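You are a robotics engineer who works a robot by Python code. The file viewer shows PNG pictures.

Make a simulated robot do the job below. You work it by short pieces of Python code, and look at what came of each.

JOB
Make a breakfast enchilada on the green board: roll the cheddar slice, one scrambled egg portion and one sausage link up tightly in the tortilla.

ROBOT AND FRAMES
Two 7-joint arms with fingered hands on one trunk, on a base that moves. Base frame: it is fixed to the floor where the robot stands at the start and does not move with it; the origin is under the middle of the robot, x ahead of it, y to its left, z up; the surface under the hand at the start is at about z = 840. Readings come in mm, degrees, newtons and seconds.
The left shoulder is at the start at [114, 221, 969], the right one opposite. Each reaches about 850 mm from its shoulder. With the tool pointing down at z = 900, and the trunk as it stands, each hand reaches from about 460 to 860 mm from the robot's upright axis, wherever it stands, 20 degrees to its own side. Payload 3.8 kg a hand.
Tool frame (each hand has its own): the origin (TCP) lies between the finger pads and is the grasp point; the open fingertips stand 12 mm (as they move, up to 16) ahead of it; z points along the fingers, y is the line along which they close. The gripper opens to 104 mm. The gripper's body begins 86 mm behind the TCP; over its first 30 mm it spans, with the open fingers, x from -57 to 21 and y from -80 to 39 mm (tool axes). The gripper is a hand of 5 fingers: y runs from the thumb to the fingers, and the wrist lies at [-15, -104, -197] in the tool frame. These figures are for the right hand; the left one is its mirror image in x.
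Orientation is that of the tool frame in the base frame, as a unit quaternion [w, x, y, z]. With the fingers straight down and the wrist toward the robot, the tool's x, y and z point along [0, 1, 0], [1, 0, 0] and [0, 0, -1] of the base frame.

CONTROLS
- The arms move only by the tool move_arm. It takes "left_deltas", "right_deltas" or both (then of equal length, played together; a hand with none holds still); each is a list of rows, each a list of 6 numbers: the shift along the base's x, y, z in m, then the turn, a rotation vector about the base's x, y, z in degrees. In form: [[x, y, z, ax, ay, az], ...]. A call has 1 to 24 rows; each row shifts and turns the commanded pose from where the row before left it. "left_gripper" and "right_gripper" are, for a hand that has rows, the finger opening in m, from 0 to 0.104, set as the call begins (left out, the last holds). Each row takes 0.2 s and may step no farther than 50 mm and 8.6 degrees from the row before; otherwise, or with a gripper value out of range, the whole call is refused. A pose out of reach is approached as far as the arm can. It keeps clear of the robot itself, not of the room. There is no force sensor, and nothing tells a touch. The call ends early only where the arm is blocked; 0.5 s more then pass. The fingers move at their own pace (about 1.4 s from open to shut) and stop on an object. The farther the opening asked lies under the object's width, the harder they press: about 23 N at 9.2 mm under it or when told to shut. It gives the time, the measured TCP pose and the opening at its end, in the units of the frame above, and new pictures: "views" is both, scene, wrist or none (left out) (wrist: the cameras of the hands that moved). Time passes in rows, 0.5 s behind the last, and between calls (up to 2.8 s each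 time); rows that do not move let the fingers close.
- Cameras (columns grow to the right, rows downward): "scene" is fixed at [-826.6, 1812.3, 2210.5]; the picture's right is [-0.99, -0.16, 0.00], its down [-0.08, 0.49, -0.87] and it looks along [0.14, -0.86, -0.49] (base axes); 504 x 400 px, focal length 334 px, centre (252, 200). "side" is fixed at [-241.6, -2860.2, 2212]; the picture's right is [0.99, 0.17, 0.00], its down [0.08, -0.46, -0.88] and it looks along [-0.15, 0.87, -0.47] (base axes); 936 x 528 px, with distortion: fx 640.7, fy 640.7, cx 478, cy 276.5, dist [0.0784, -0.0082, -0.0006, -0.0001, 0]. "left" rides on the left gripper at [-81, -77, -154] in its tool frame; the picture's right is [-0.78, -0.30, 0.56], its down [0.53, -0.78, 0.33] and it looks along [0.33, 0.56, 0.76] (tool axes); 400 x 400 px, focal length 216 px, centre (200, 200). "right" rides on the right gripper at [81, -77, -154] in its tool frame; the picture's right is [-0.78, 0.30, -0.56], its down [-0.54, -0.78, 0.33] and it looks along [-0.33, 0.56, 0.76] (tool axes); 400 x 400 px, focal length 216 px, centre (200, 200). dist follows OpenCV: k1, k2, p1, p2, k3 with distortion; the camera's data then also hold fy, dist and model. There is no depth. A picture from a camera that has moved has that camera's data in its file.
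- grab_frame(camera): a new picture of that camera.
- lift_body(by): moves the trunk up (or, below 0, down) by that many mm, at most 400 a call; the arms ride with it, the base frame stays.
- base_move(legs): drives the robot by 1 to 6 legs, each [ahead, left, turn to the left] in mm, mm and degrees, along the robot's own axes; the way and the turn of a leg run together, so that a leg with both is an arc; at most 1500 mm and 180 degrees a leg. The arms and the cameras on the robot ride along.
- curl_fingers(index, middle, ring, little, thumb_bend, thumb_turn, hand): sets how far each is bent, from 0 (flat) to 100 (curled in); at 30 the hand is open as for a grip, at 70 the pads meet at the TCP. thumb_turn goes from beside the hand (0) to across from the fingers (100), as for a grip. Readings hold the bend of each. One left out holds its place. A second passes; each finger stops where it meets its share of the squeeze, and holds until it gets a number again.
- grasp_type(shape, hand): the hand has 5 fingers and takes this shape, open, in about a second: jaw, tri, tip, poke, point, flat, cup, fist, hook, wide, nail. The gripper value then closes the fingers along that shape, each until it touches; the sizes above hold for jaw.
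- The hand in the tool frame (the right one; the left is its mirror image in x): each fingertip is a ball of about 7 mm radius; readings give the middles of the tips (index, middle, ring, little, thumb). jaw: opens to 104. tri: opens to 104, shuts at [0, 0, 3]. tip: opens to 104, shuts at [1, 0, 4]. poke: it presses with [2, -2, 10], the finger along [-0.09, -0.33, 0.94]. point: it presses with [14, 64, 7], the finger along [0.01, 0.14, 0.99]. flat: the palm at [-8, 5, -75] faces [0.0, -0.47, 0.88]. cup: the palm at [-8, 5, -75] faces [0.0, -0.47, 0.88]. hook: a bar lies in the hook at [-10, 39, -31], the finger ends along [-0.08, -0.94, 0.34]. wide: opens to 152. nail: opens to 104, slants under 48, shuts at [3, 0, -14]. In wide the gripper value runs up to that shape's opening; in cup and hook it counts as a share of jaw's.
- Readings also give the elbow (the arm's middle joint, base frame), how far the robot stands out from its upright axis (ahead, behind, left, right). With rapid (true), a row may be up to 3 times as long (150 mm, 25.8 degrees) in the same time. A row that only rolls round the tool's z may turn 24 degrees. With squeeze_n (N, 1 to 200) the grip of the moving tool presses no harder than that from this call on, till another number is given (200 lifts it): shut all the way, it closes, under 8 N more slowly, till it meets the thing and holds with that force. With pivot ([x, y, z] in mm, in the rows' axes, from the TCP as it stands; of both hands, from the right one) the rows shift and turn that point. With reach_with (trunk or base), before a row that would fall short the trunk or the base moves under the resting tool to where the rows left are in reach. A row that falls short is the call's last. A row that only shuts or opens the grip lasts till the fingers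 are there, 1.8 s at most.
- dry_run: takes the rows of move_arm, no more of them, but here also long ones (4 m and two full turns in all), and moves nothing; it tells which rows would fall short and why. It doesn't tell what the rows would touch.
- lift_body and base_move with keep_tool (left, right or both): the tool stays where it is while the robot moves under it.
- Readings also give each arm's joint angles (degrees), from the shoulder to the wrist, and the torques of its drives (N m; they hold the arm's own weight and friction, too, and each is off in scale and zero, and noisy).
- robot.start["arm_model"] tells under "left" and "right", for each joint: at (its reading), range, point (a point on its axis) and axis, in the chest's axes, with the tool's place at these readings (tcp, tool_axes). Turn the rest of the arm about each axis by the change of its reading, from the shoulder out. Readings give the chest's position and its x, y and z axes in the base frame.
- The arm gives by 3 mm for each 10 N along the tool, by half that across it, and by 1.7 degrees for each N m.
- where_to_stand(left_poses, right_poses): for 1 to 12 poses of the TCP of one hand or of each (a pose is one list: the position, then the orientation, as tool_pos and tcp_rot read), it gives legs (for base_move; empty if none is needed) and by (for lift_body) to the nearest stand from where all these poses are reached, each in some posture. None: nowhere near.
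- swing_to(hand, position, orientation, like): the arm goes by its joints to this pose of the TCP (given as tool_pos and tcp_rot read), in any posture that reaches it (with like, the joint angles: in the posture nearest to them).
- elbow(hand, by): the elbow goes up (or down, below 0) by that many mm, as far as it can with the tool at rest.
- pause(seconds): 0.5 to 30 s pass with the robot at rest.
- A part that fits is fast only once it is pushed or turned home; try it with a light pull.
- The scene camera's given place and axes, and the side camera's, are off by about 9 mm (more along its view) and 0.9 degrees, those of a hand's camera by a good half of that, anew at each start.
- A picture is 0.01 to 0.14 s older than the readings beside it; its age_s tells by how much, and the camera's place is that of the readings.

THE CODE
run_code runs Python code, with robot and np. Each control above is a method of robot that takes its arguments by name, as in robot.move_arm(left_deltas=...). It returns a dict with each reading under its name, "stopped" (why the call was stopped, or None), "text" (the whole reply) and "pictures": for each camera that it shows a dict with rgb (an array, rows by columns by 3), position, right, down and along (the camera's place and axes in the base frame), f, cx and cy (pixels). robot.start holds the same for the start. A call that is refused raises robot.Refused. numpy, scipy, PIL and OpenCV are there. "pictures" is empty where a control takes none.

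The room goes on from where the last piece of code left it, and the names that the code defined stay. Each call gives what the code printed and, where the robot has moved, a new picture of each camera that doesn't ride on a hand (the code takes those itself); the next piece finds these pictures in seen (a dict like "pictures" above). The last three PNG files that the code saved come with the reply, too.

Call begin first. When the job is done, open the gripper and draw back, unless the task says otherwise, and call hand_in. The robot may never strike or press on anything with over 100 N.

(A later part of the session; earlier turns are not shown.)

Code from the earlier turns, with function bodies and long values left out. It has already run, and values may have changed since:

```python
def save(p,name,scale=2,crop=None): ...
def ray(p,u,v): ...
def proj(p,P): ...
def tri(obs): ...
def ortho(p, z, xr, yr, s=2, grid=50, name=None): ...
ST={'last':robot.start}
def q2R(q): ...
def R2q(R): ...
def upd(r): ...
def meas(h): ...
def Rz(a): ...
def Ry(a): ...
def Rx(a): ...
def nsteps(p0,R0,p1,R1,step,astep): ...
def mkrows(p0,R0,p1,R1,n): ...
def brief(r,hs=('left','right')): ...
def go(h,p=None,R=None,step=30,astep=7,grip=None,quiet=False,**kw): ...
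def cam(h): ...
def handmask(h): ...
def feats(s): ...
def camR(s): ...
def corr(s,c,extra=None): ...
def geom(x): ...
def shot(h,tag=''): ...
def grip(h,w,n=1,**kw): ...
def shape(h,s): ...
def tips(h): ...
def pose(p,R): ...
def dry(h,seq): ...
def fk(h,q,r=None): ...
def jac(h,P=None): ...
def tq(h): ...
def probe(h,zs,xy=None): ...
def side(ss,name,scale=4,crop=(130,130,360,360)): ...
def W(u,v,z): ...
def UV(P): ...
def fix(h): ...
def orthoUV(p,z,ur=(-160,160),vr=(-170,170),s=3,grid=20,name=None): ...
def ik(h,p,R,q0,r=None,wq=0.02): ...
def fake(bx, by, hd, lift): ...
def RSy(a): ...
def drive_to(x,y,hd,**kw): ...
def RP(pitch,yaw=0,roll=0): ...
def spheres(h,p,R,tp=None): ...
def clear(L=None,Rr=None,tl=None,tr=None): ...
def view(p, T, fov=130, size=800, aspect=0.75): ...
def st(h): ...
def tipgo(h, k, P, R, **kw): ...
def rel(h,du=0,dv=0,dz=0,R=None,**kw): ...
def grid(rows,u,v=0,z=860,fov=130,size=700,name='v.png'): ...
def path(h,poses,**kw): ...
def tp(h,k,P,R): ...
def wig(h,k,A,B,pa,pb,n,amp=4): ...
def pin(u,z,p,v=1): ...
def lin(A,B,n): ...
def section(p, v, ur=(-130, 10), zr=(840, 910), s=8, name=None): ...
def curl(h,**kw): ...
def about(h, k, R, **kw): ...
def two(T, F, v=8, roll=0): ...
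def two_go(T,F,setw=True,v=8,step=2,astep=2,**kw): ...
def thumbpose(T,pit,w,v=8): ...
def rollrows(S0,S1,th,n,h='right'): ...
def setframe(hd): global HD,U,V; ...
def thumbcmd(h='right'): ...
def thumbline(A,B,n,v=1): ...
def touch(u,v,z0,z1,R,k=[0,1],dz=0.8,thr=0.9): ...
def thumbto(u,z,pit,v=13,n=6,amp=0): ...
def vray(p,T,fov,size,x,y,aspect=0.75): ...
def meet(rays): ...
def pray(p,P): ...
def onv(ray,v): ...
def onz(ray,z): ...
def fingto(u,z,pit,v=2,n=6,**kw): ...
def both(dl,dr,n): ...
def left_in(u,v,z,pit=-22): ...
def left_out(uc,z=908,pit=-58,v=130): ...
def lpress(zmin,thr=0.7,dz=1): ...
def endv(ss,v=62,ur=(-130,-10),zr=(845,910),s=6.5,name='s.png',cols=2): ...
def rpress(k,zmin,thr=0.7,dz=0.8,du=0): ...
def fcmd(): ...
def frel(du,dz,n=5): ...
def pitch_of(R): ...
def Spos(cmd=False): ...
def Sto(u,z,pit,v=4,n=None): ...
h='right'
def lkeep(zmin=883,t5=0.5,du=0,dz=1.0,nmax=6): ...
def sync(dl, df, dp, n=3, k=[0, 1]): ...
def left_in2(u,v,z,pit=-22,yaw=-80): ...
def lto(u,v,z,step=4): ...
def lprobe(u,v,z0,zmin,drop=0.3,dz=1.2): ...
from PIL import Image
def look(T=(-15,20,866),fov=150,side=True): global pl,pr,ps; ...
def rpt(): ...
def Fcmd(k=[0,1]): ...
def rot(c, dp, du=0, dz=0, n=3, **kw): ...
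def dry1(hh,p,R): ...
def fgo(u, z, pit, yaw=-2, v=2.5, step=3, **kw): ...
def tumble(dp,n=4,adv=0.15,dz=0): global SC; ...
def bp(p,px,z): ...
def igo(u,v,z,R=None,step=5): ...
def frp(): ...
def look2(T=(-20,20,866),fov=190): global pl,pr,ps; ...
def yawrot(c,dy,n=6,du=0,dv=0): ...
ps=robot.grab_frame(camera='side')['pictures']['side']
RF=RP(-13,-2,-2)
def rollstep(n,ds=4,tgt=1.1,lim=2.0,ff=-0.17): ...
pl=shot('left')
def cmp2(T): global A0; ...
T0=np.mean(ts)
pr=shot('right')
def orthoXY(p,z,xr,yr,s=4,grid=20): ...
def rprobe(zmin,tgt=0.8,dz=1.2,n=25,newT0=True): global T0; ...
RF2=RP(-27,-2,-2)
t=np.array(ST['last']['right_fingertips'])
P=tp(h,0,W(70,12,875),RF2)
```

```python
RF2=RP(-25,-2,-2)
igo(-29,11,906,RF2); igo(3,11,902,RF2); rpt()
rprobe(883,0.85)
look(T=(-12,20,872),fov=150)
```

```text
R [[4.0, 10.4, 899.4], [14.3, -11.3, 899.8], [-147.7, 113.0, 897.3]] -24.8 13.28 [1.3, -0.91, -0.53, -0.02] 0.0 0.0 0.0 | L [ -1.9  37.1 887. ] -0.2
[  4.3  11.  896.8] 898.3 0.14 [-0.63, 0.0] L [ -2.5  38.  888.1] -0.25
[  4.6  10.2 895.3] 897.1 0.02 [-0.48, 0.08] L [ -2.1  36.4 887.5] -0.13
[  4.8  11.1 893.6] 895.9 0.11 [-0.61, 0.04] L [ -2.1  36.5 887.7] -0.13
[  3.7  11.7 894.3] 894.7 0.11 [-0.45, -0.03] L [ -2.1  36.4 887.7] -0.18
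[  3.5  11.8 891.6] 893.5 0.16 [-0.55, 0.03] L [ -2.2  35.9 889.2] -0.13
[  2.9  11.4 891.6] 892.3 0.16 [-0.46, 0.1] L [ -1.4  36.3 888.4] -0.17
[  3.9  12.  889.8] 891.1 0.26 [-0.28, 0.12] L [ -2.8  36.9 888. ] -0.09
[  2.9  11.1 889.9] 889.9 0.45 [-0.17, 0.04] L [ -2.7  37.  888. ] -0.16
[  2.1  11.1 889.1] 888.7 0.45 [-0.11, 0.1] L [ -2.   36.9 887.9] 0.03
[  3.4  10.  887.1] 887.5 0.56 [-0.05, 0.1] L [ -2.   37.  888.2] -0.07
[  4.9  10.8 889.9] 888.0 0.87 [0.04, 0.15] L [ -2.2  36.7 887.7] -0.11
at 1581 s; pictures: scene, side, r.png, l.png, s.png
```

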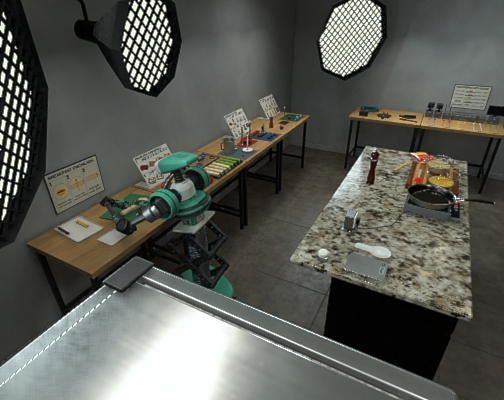

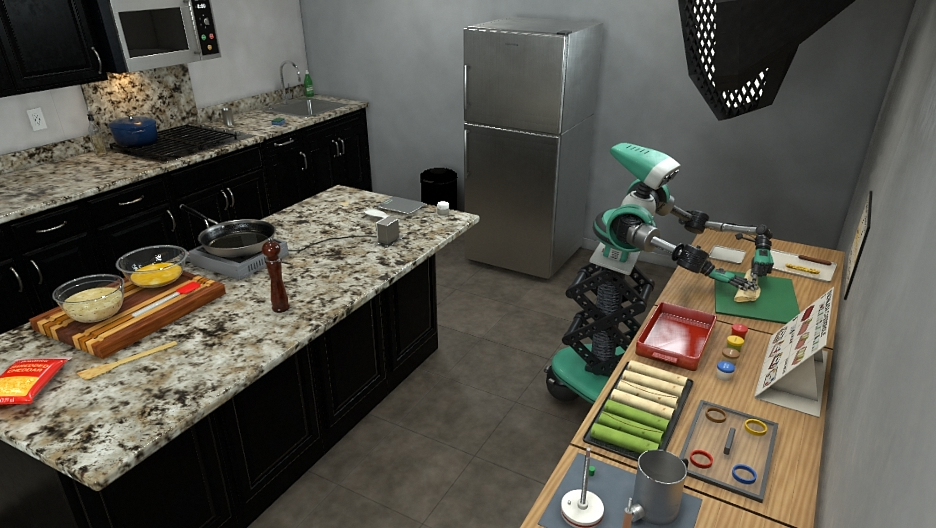

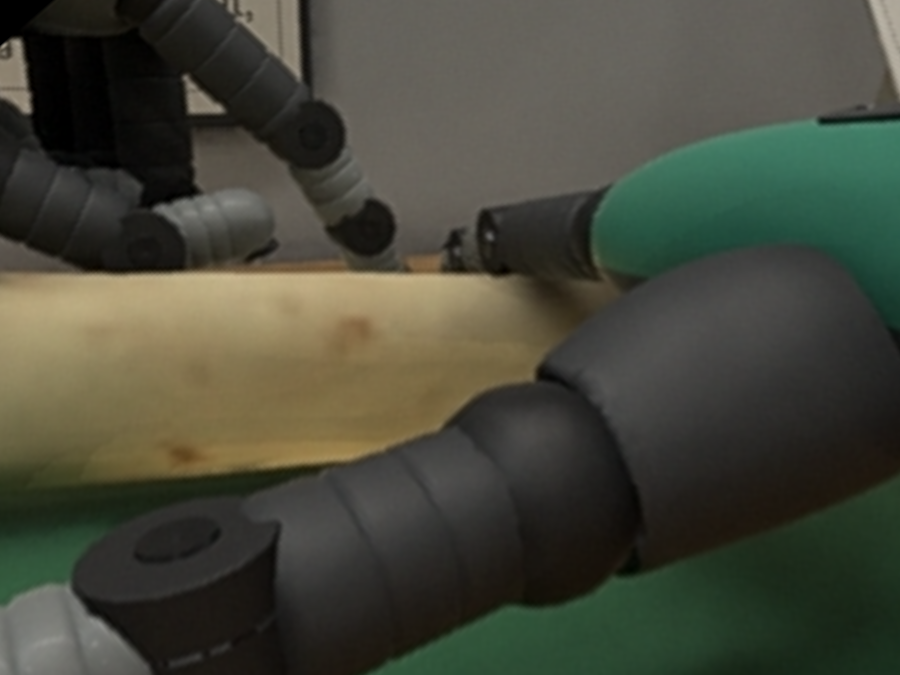

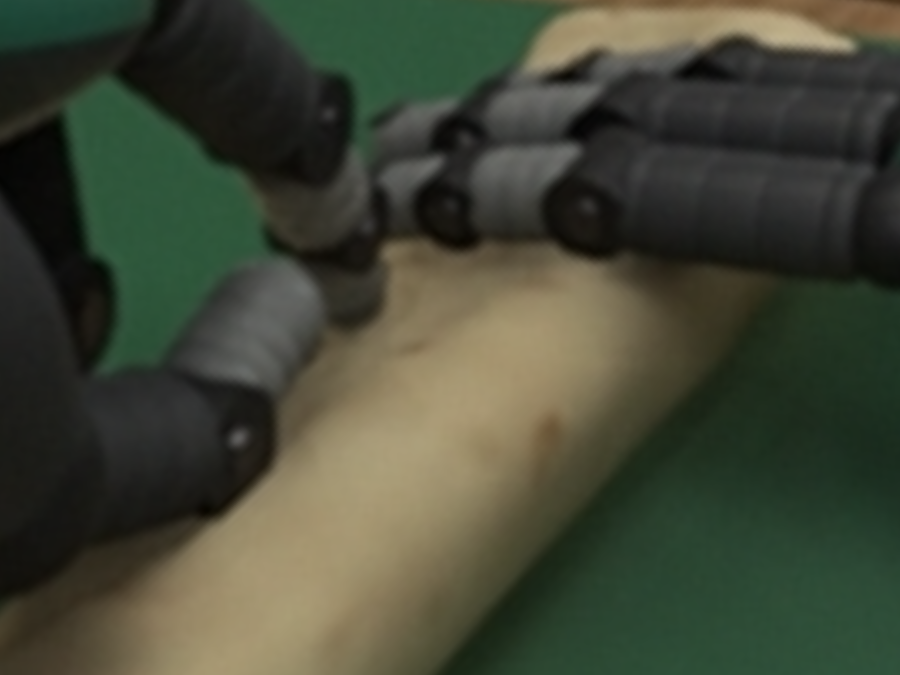

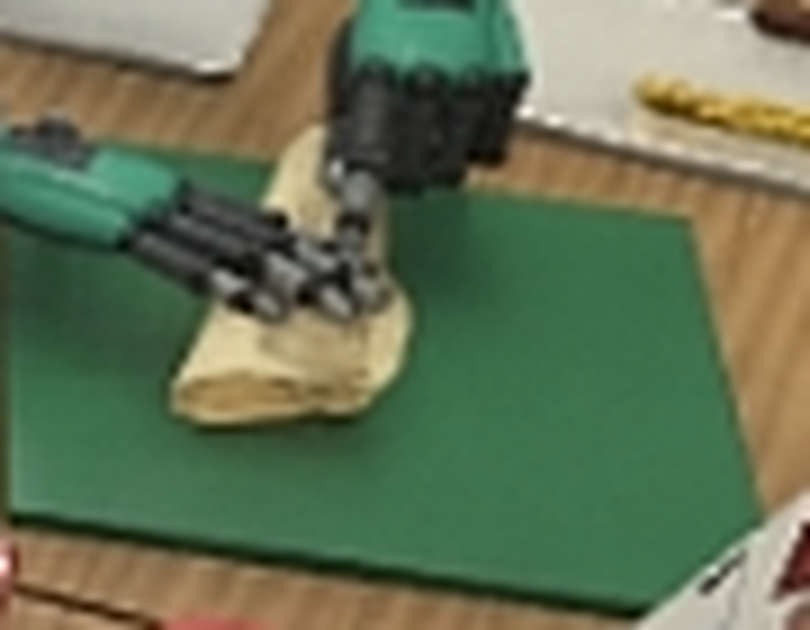

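```python
rel('left',dz=12,step=2.5,quiet=True); rpt()
lto(0,55,912); lto(100,75,910,step=10); rpt()
look2(T=(0,10,866))
rollstep(3,tgt=1.1,ff=-0.1); cmp2((5,10,866))
```

```text
R [[4.6, 11.0, 890.0], [14.0, -10.6, 888.7], [-148.1, 113.6, 884.2]] -25.4 10.86 [1.02, -0.28, 0.09, 0.04] 0.0 0.0 0.0 | L [ -1.5  35.3 894.6] 0.75
R [[4.6, 11.1, 889.8], [14.0, -10.5, 888.5], [-148.1, 113.7, 884.0]] -25.4 11.19 [1.24, -0.26, 0.09, 0.1] 0.0 0.0 0.0 | L [ 95.2  74.7 909.5] 0.92
[  6.1   8.9 890.3] cmdz 887.0 d5 1.04 [0.52, 0.06] -25.5
[ 11.7   8.6 888.5] cmdz 886.5 d5 1.31 [0.49, 0.04] -25.8
[ 15.4  10.1 889.8] cmdz 886.5 d5 1.39 [0.46, 0.02] -25.7
at 1589 s; pictures: scene, side, l.png, s.png, a.png
```

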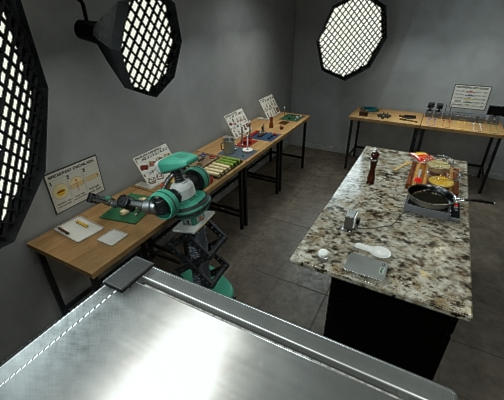

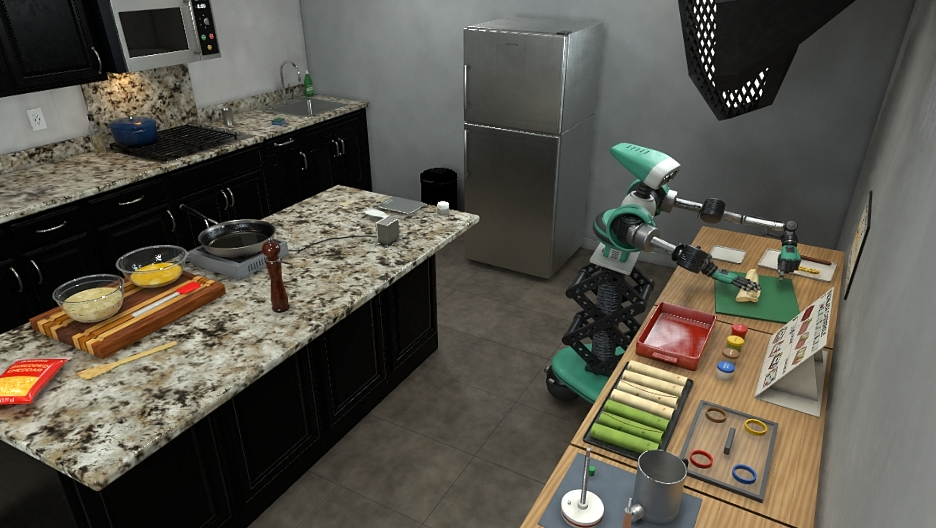

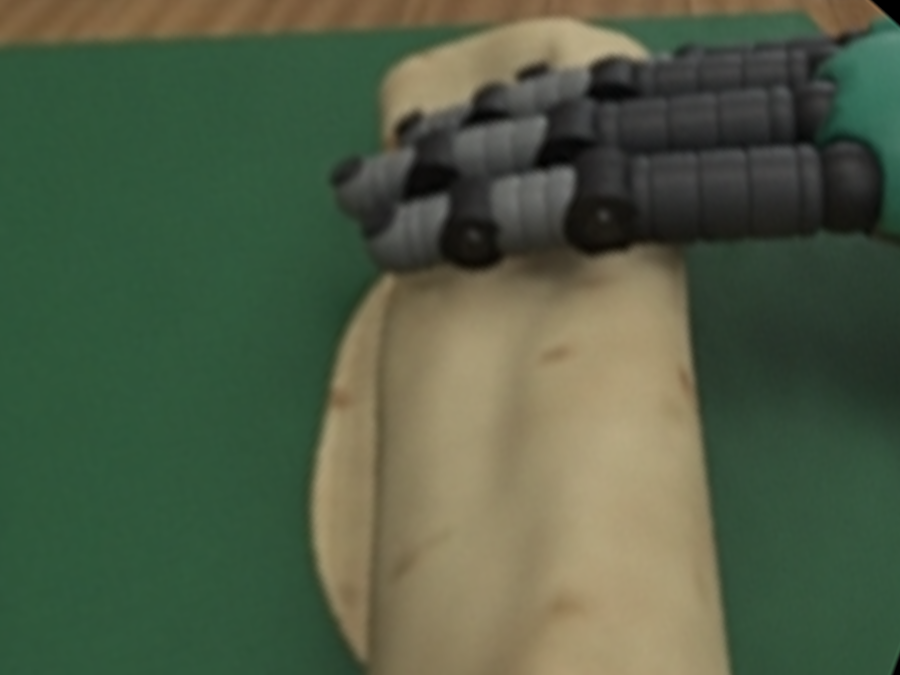

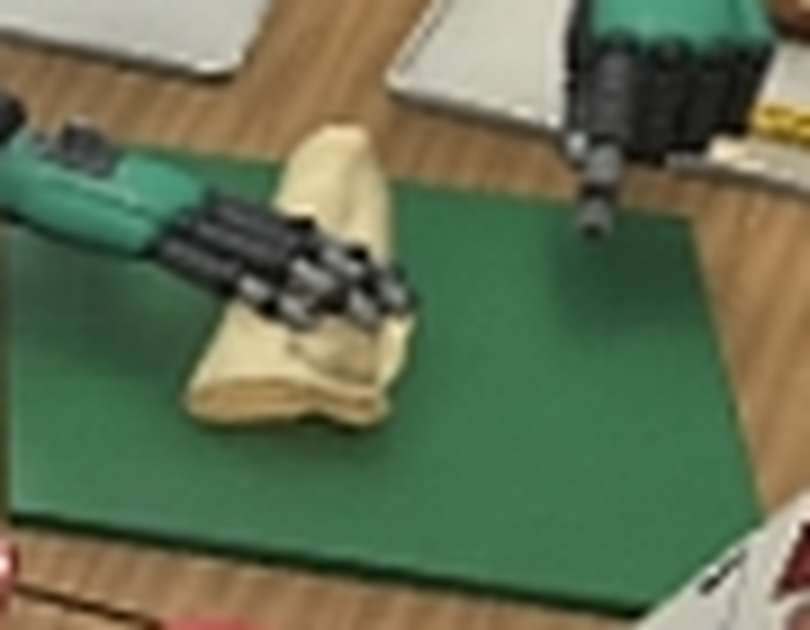

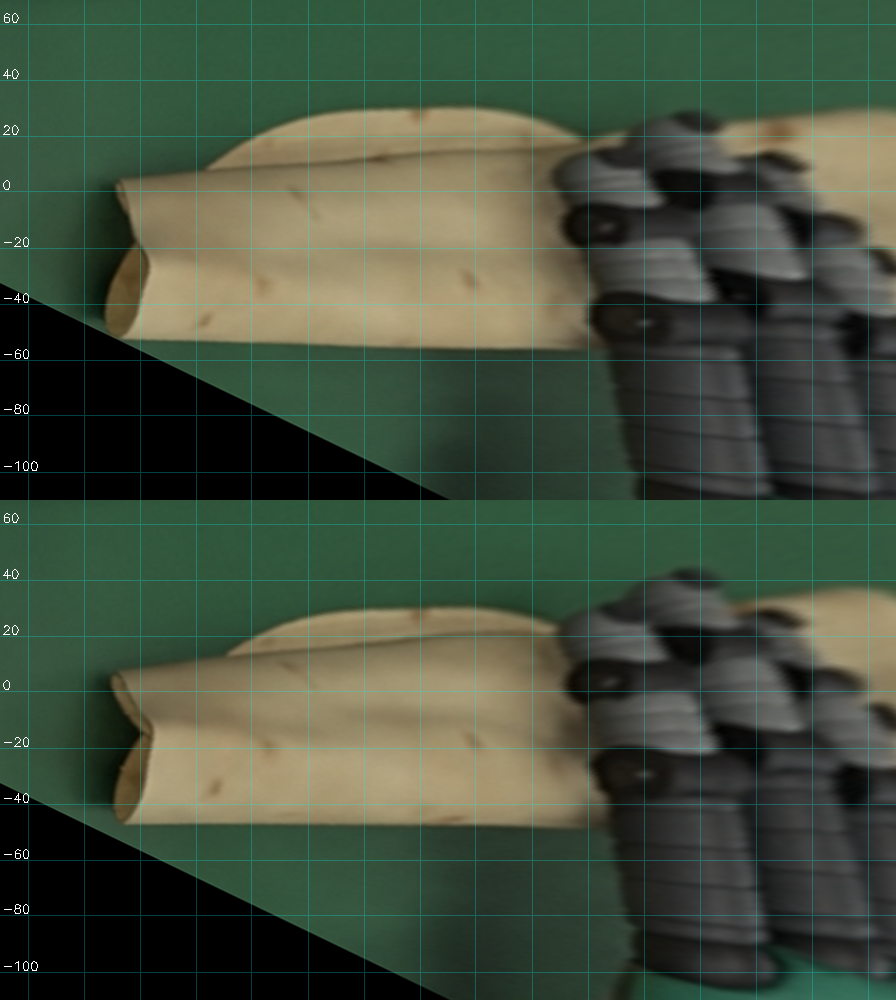

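```python
rollstep(4,tgt=1.25,ff=-0.1); cmp2((12,10,866))
```

```text
[ 19.8   9.9 888.6] cmdz 886.5 d5 1.34 [0.48, 0.09] -25.6
[ 24.   10.1 888.8] cmdz 886.2 d5 1.3 [0.36, 0.08] -25.5
[ 28.1  11.9 890.5] cmdz 887.0 d5 1.03 [0.13, 0.14] -25.4
[ 33.3  11.5 888.3] cmdz 886.1 d5 1.38 [0.06, 0.15] -25.3
at 1593 s; pictures: scene, side, l.png, s.png, a.png
```

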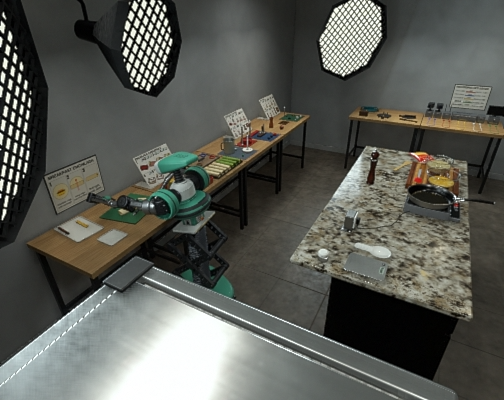

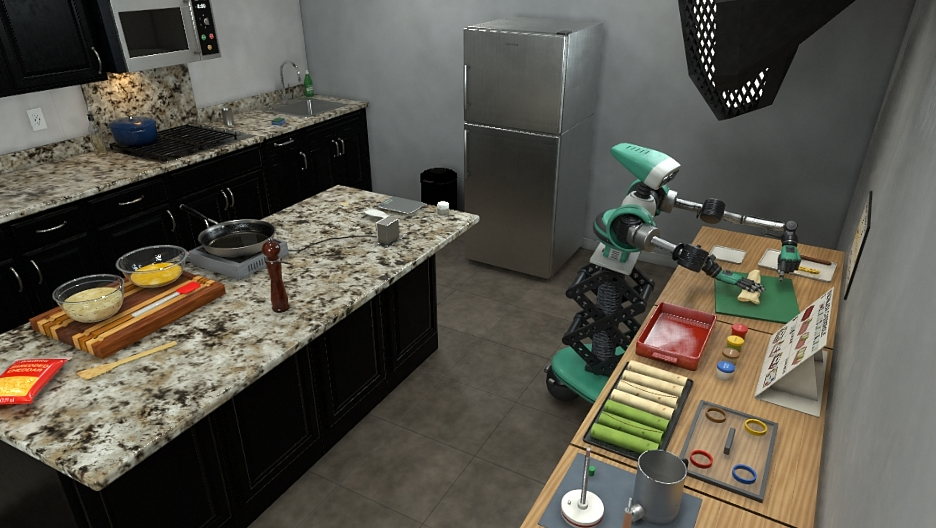

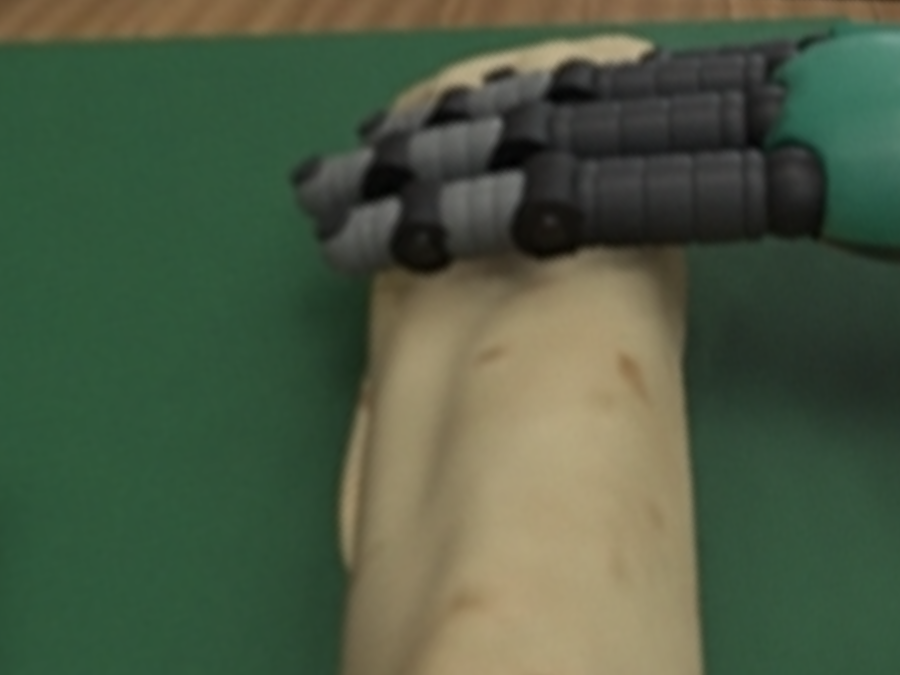

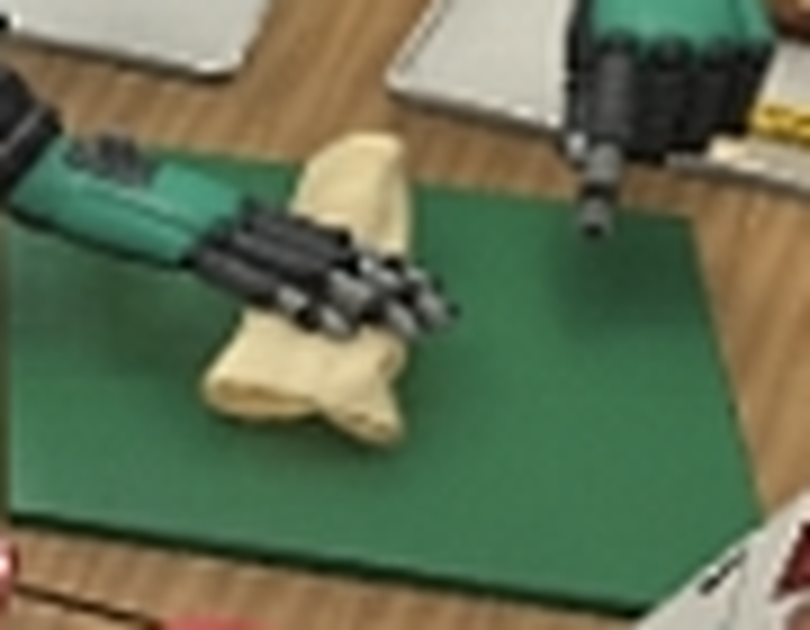

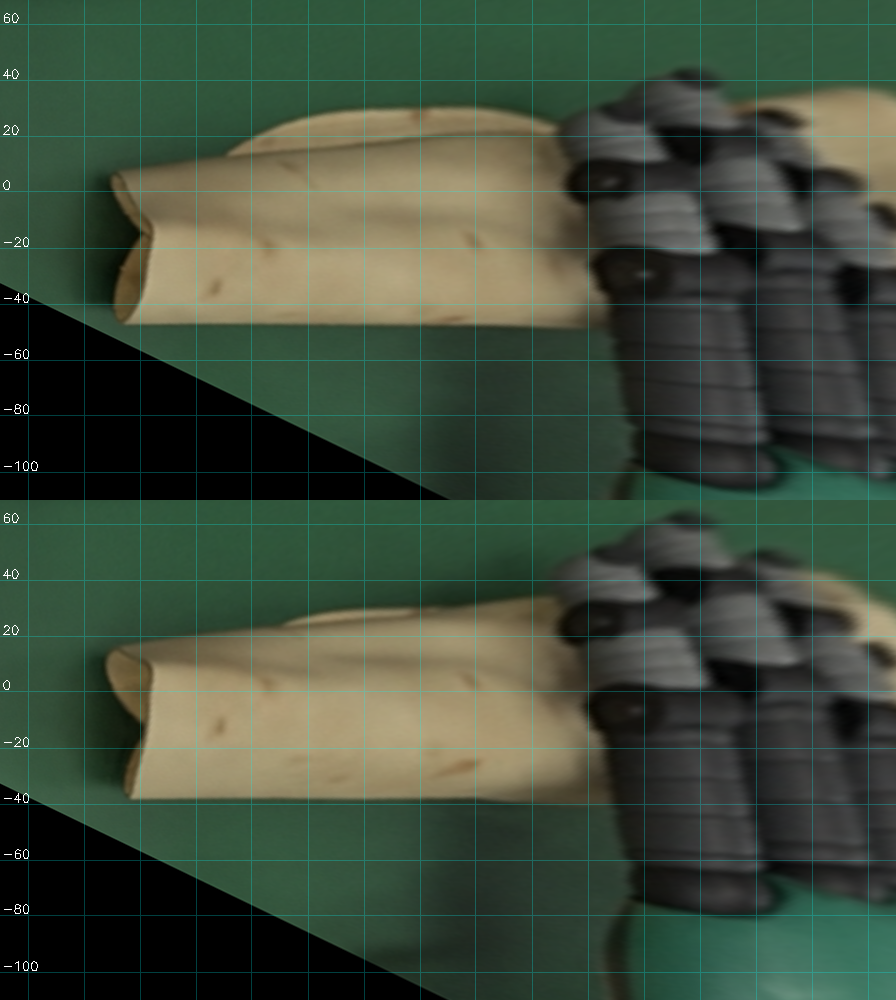

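```python
rollstep(4,tgt=1.2,ff=-0.08); cmp2((20,10,866))
```

```text
[ 37.3  11.2 888.1] cmdz 884.8 d5 1.23 [0.18, 0.13] -25.3
[ 40.3  10.2 887.9] cmdz 884.5 d5 1.39 [0.38, 0.11] -25.5
[ 43.4  10.5 887. ] cmdz 884.6 d5 1.42 [0.26, 0.16] -25.5
[ 48.9   9.9 887.1] cmdz 884.8 d5 1.2 [0.32, 0.19] -25.4
at 1596 s; pictures: scene, side, l.png, s.png, a.png
```

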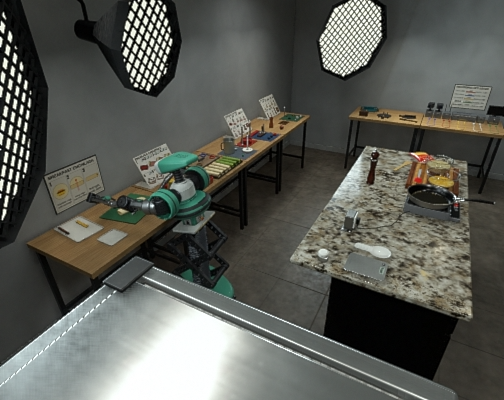

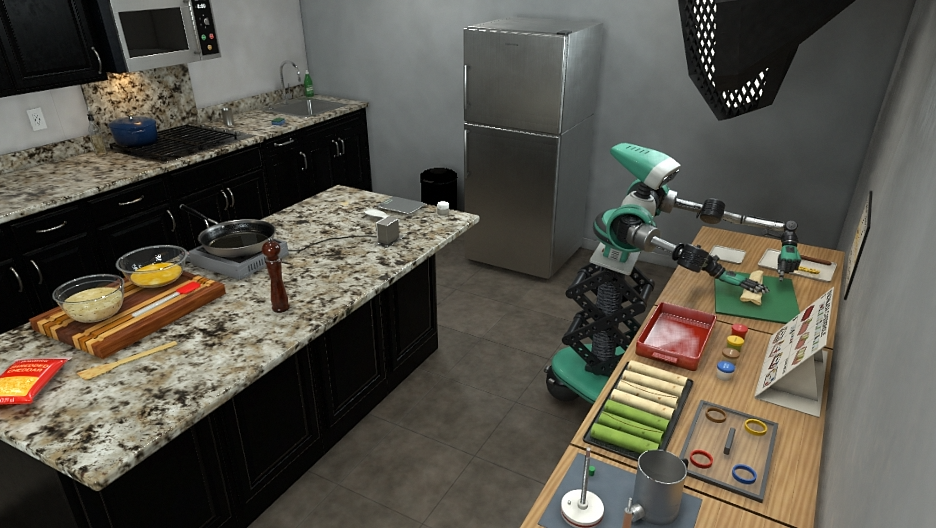

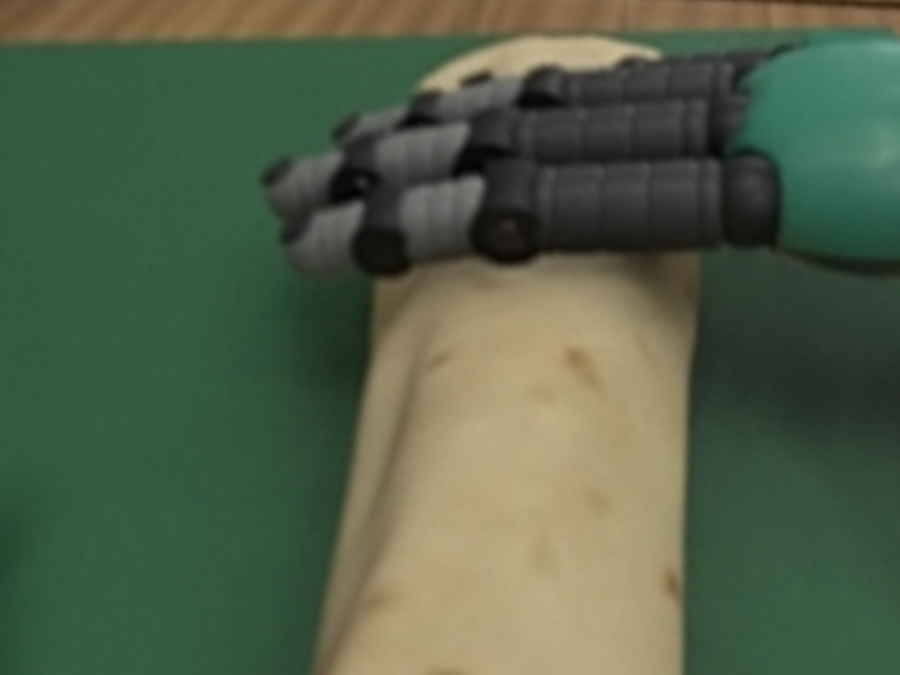

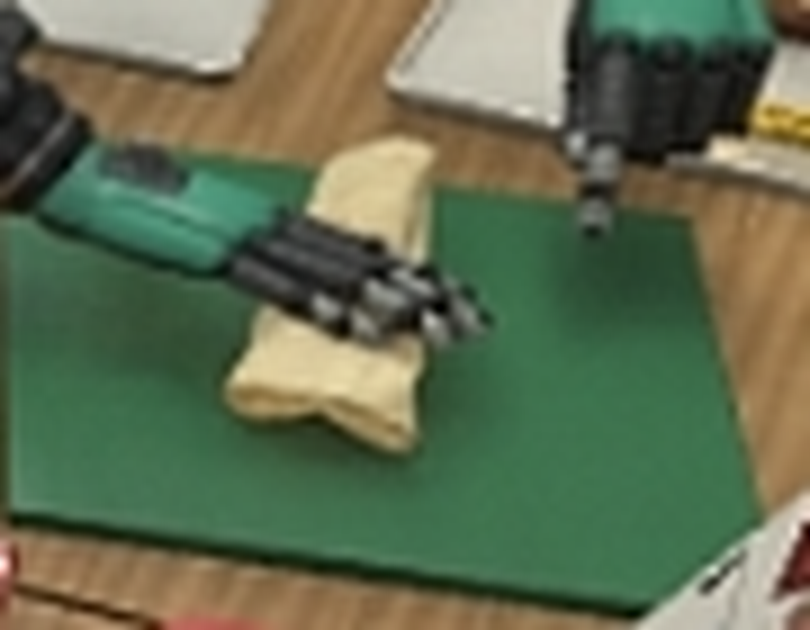

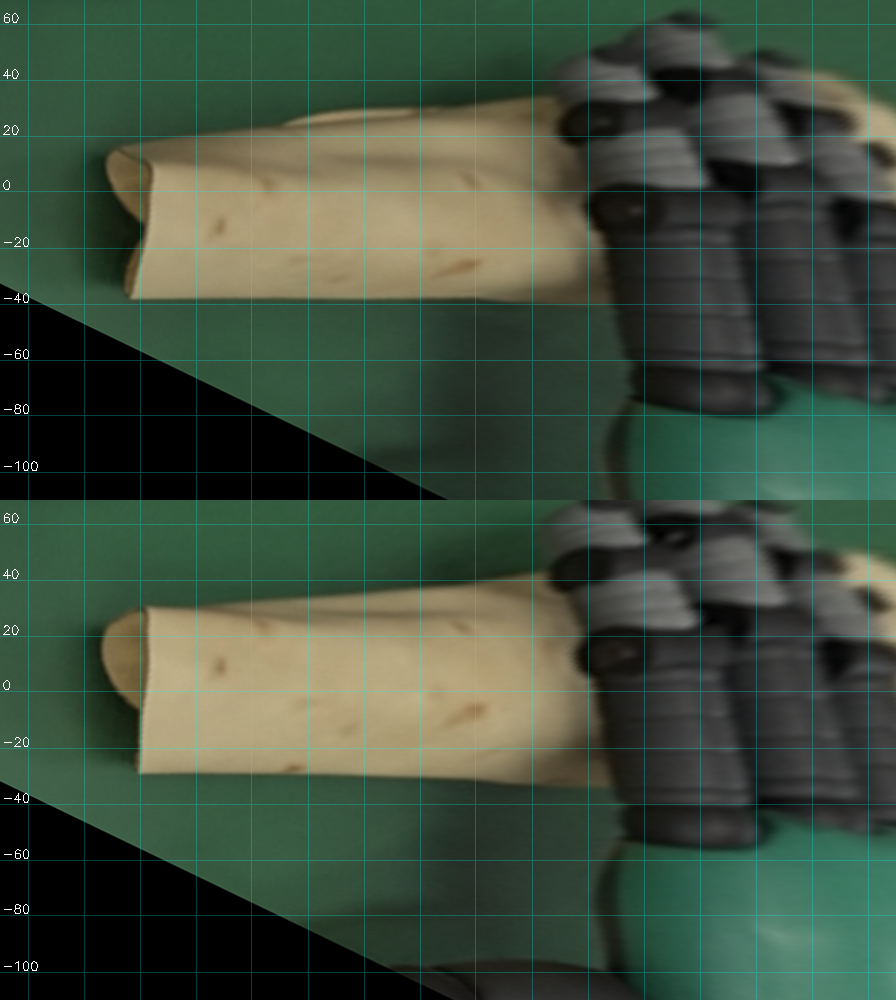

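```python
def look2(T=(-20,20,866),fov=190):
    global pr,pl,ps
    pl=shot('left'); pr=shot('right')
    Image.fromarray(view(pl,W(*T),fov=fov,size=900)).save('l.png')
    ps=robot.grab_frame(camera='side')['pictures']['side']
    S=np.array(Image.fromarray(ps['rgb'][255:325,715:805]).resize((868,675),Image.LANCZOS))
    Image.fromarray(np.hstack([S,view(pr,W(*T),fov=220,size=900)])).save('s.png')
def cmp2(T,ur=(-70,100)):
    A0=orthoUV(pl,856,ur=ur,vr=(-150,170),s=2.8)
    look2(T=T)
    Image.fromarray(np.vstack([A0,orthoUV(pl,856,ur=ur,vr=(-150,170),s=2.8)])).save('a.png')
rollstep(5,tgt=1.2,ff=-0.08); cmp2((28,10,866))
```

```text
[ 52.4  10.  887.5] cmdz 884.4 d5 1.37 [0.21, 0.14] -25.4
[ 57.2   9.7 886.9] cmdz 884.5 d5 1.05 [-0.02, 0.18] -25.3
[ 62.7   9.8 885.7] cmdz 883.8 d5 1.28 [0.12, 0.08] -25.2
[ 64.4   9.2 886.2] cmdz 883.7 d5 0.76 [0.05, 0.06] -25.2
[ 70.    9.  885.1] cmdz 882.3 d5 0.89 [0.14, 0.03] -25.4
at 1600 s; pictures: scene, side, l.png, s.png, a.png
```

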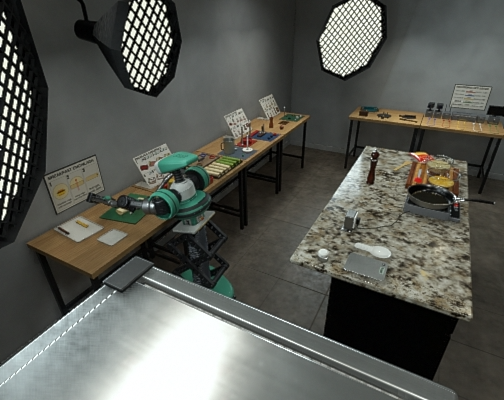

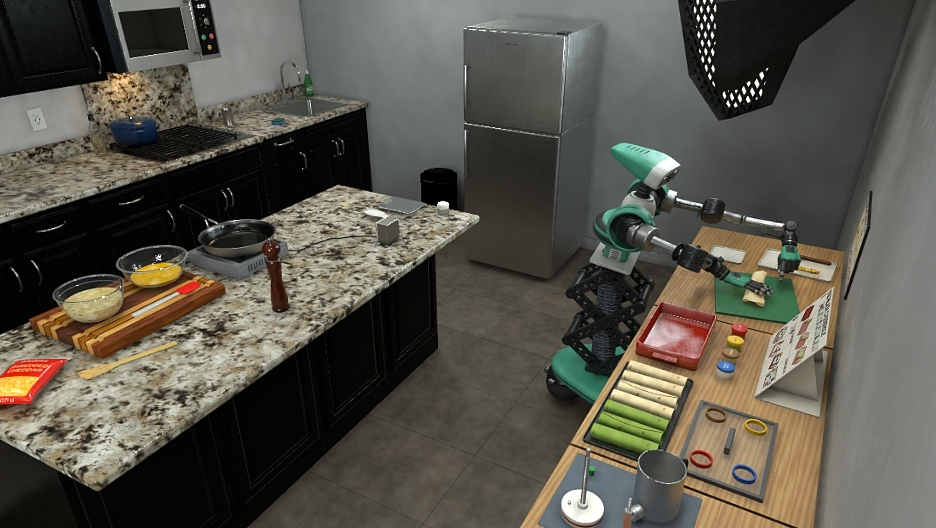

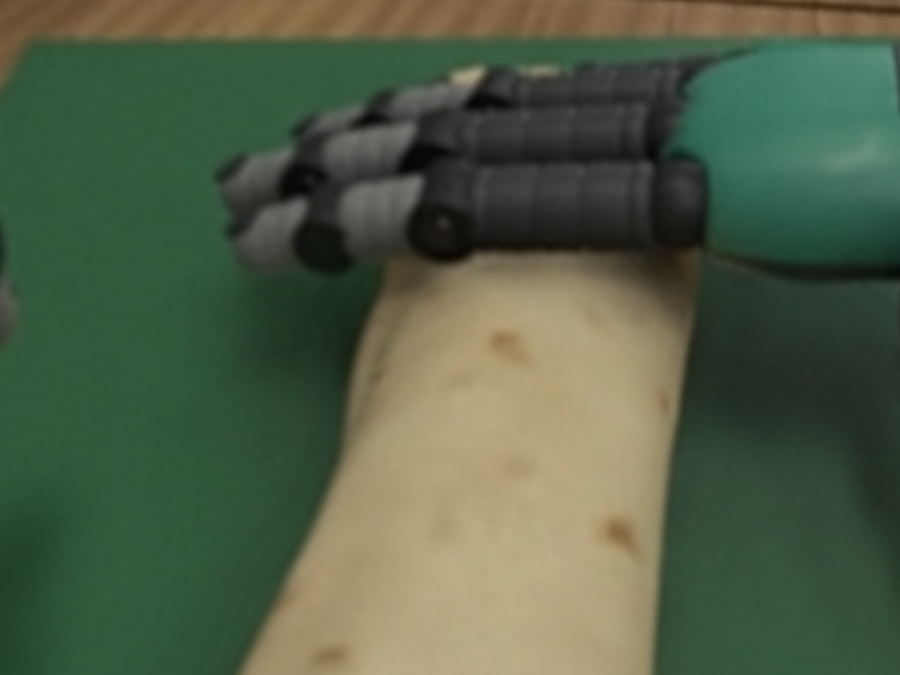

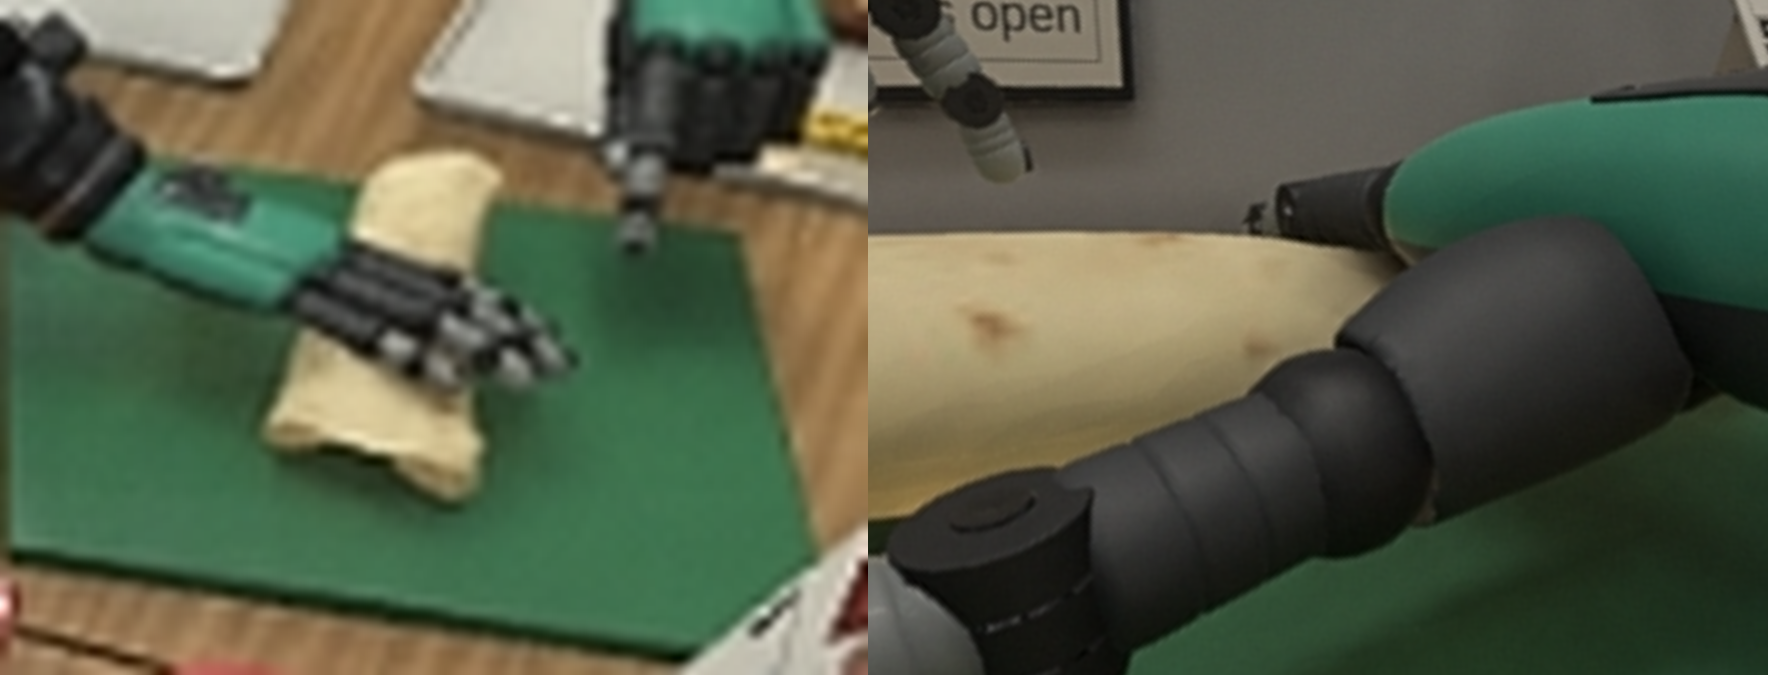

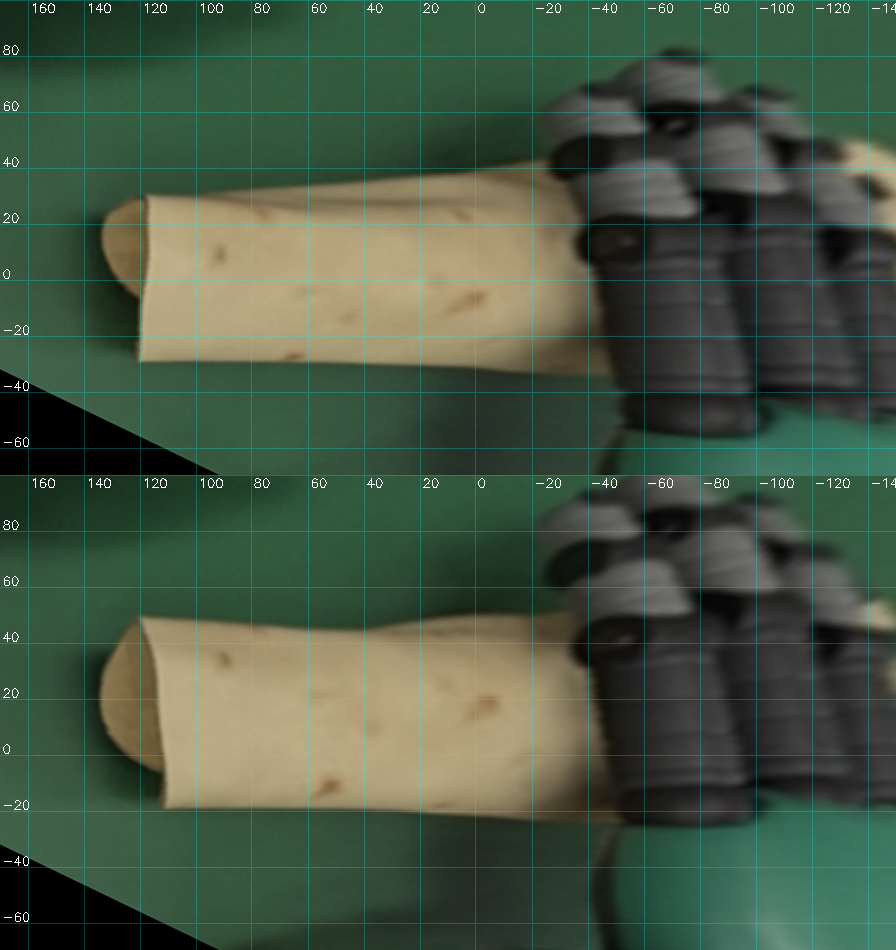

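```python
rollstep(5,tgt=1.05,ff=-0.1); cmp2((35,10,866))
```

```text
[ 73.5   8.9 881.8] cmdz 881.6 d5 1.08 [0.01, 0.08] -25.3
[ 77.8   8.  881.9] cmdz 881.2 d5 0.79 [-0.17, 0.09] -25.1
[ 81.4   9.9 880.9] cmdz 880.2 d5 0.83 [-0.1, 0.07] -25.2
[ 84.5   8.3 879.5] cmdz 879.3 d5 0.84 [-0.41, 0.05] -25.0
[ 89.8   9.9 876.8] cmdz 878.4 d5 0.7 [-0.34, 0.04] -24.8
at 1605 s; pictures: scene, side, l.png, s.png, a.png
```

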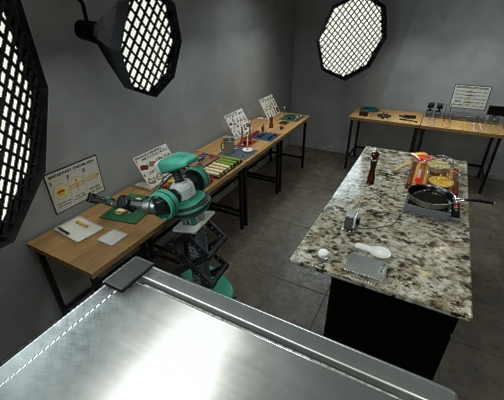

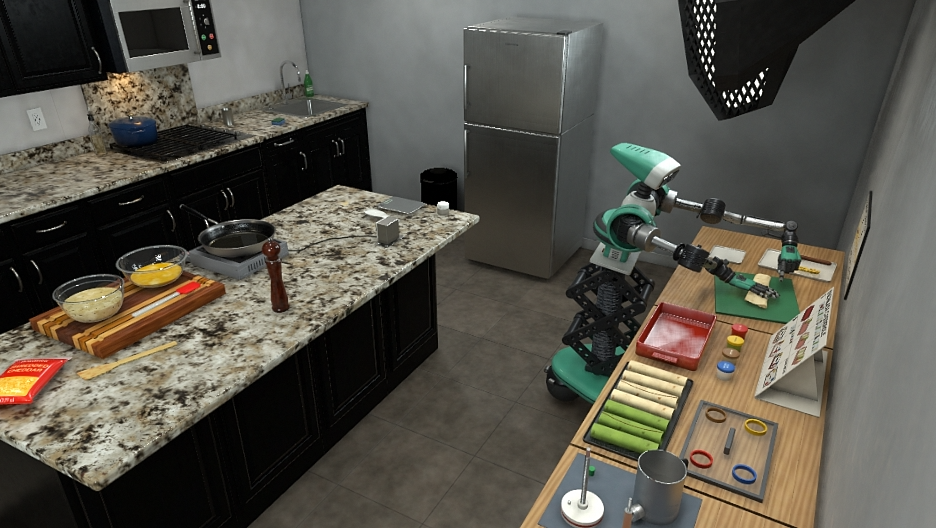

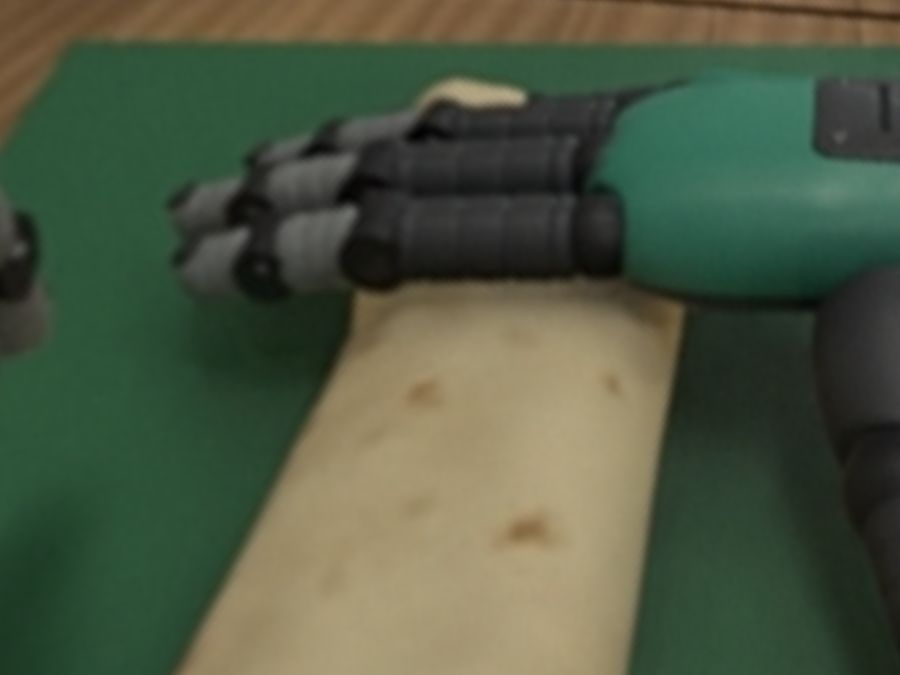

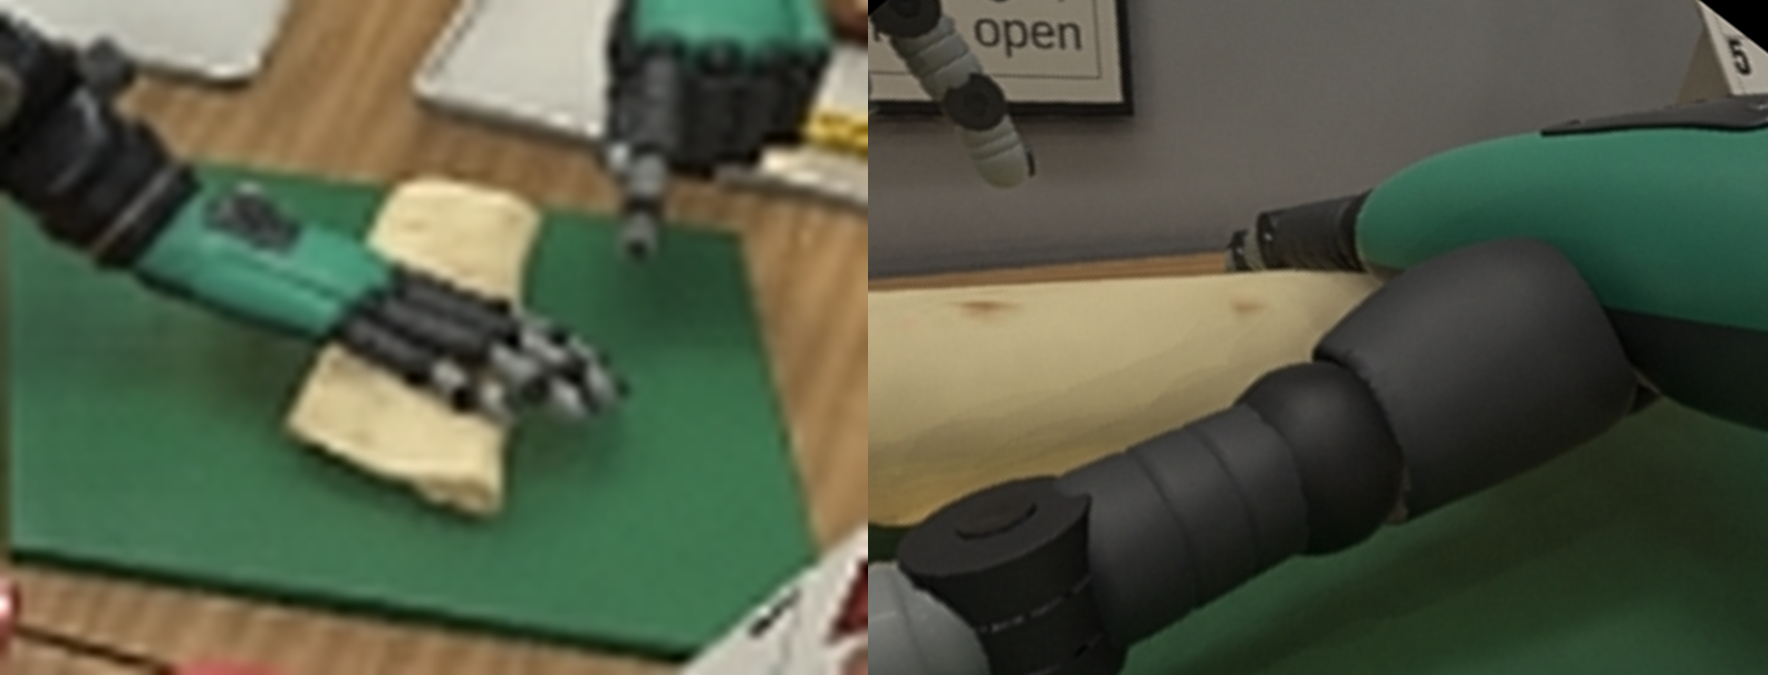

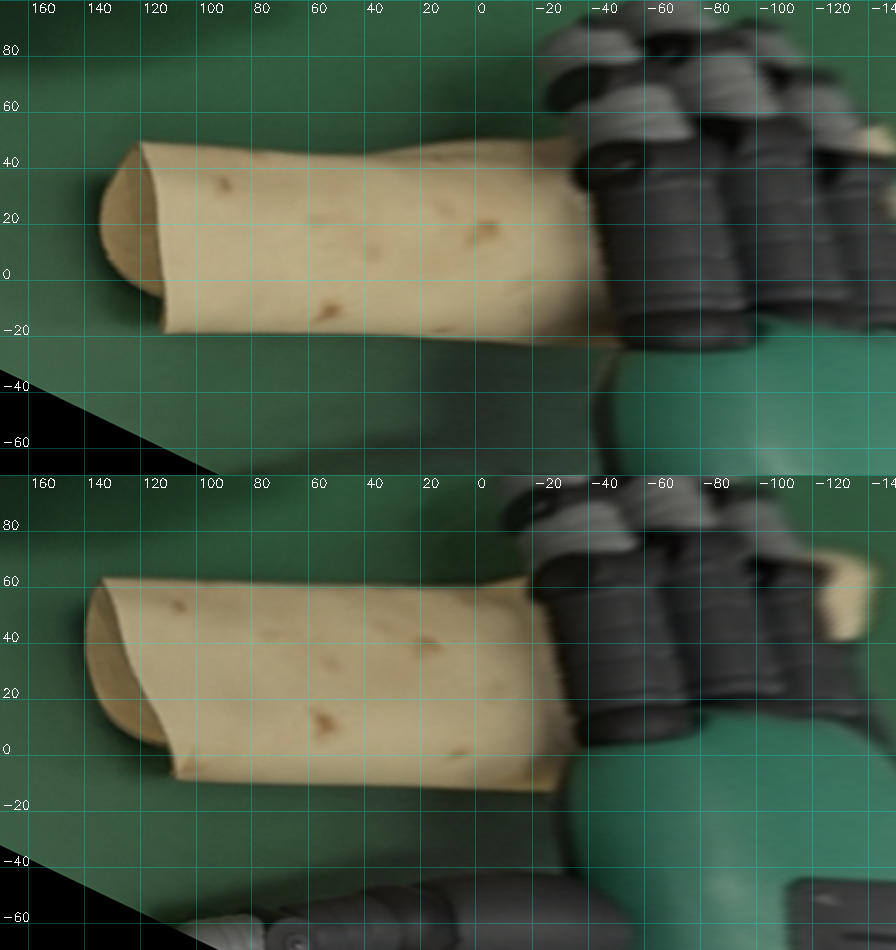

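```python
for i in range(4):
    rel(h,dz=2,step=1,quiet=True); q=ST['last']['right_joint torques']; print(np.round(UV(tips(h))[0],1),round(q[4]-T0,2))
rel(h,dz=4,step=1.5,quiet=True); upd(robot.pause(seconds=1.0)); rpt()
cmp2((30,10,866))
```

```text
[ 90.    8.4 876.9] 0.03
[ 90.7   7.6 879.7] 0.09
[ 89.9   7.5 881.8] 0.05
[ 89.7   8.2 884.7] 0.13
R [[88.4, 7.7, 888.3], [98.6, -14.7, 887.5], [-63.4, 109.6, 885.0]] -24.8 14.65 [0.48, -0.98, -0.48, 0.06] 0.0 0.0 0.0 | L [ 94.8  74.8 908. ] 1.0
at 1614 s; pictures: scene, side, l.png, s.png, a.png
```

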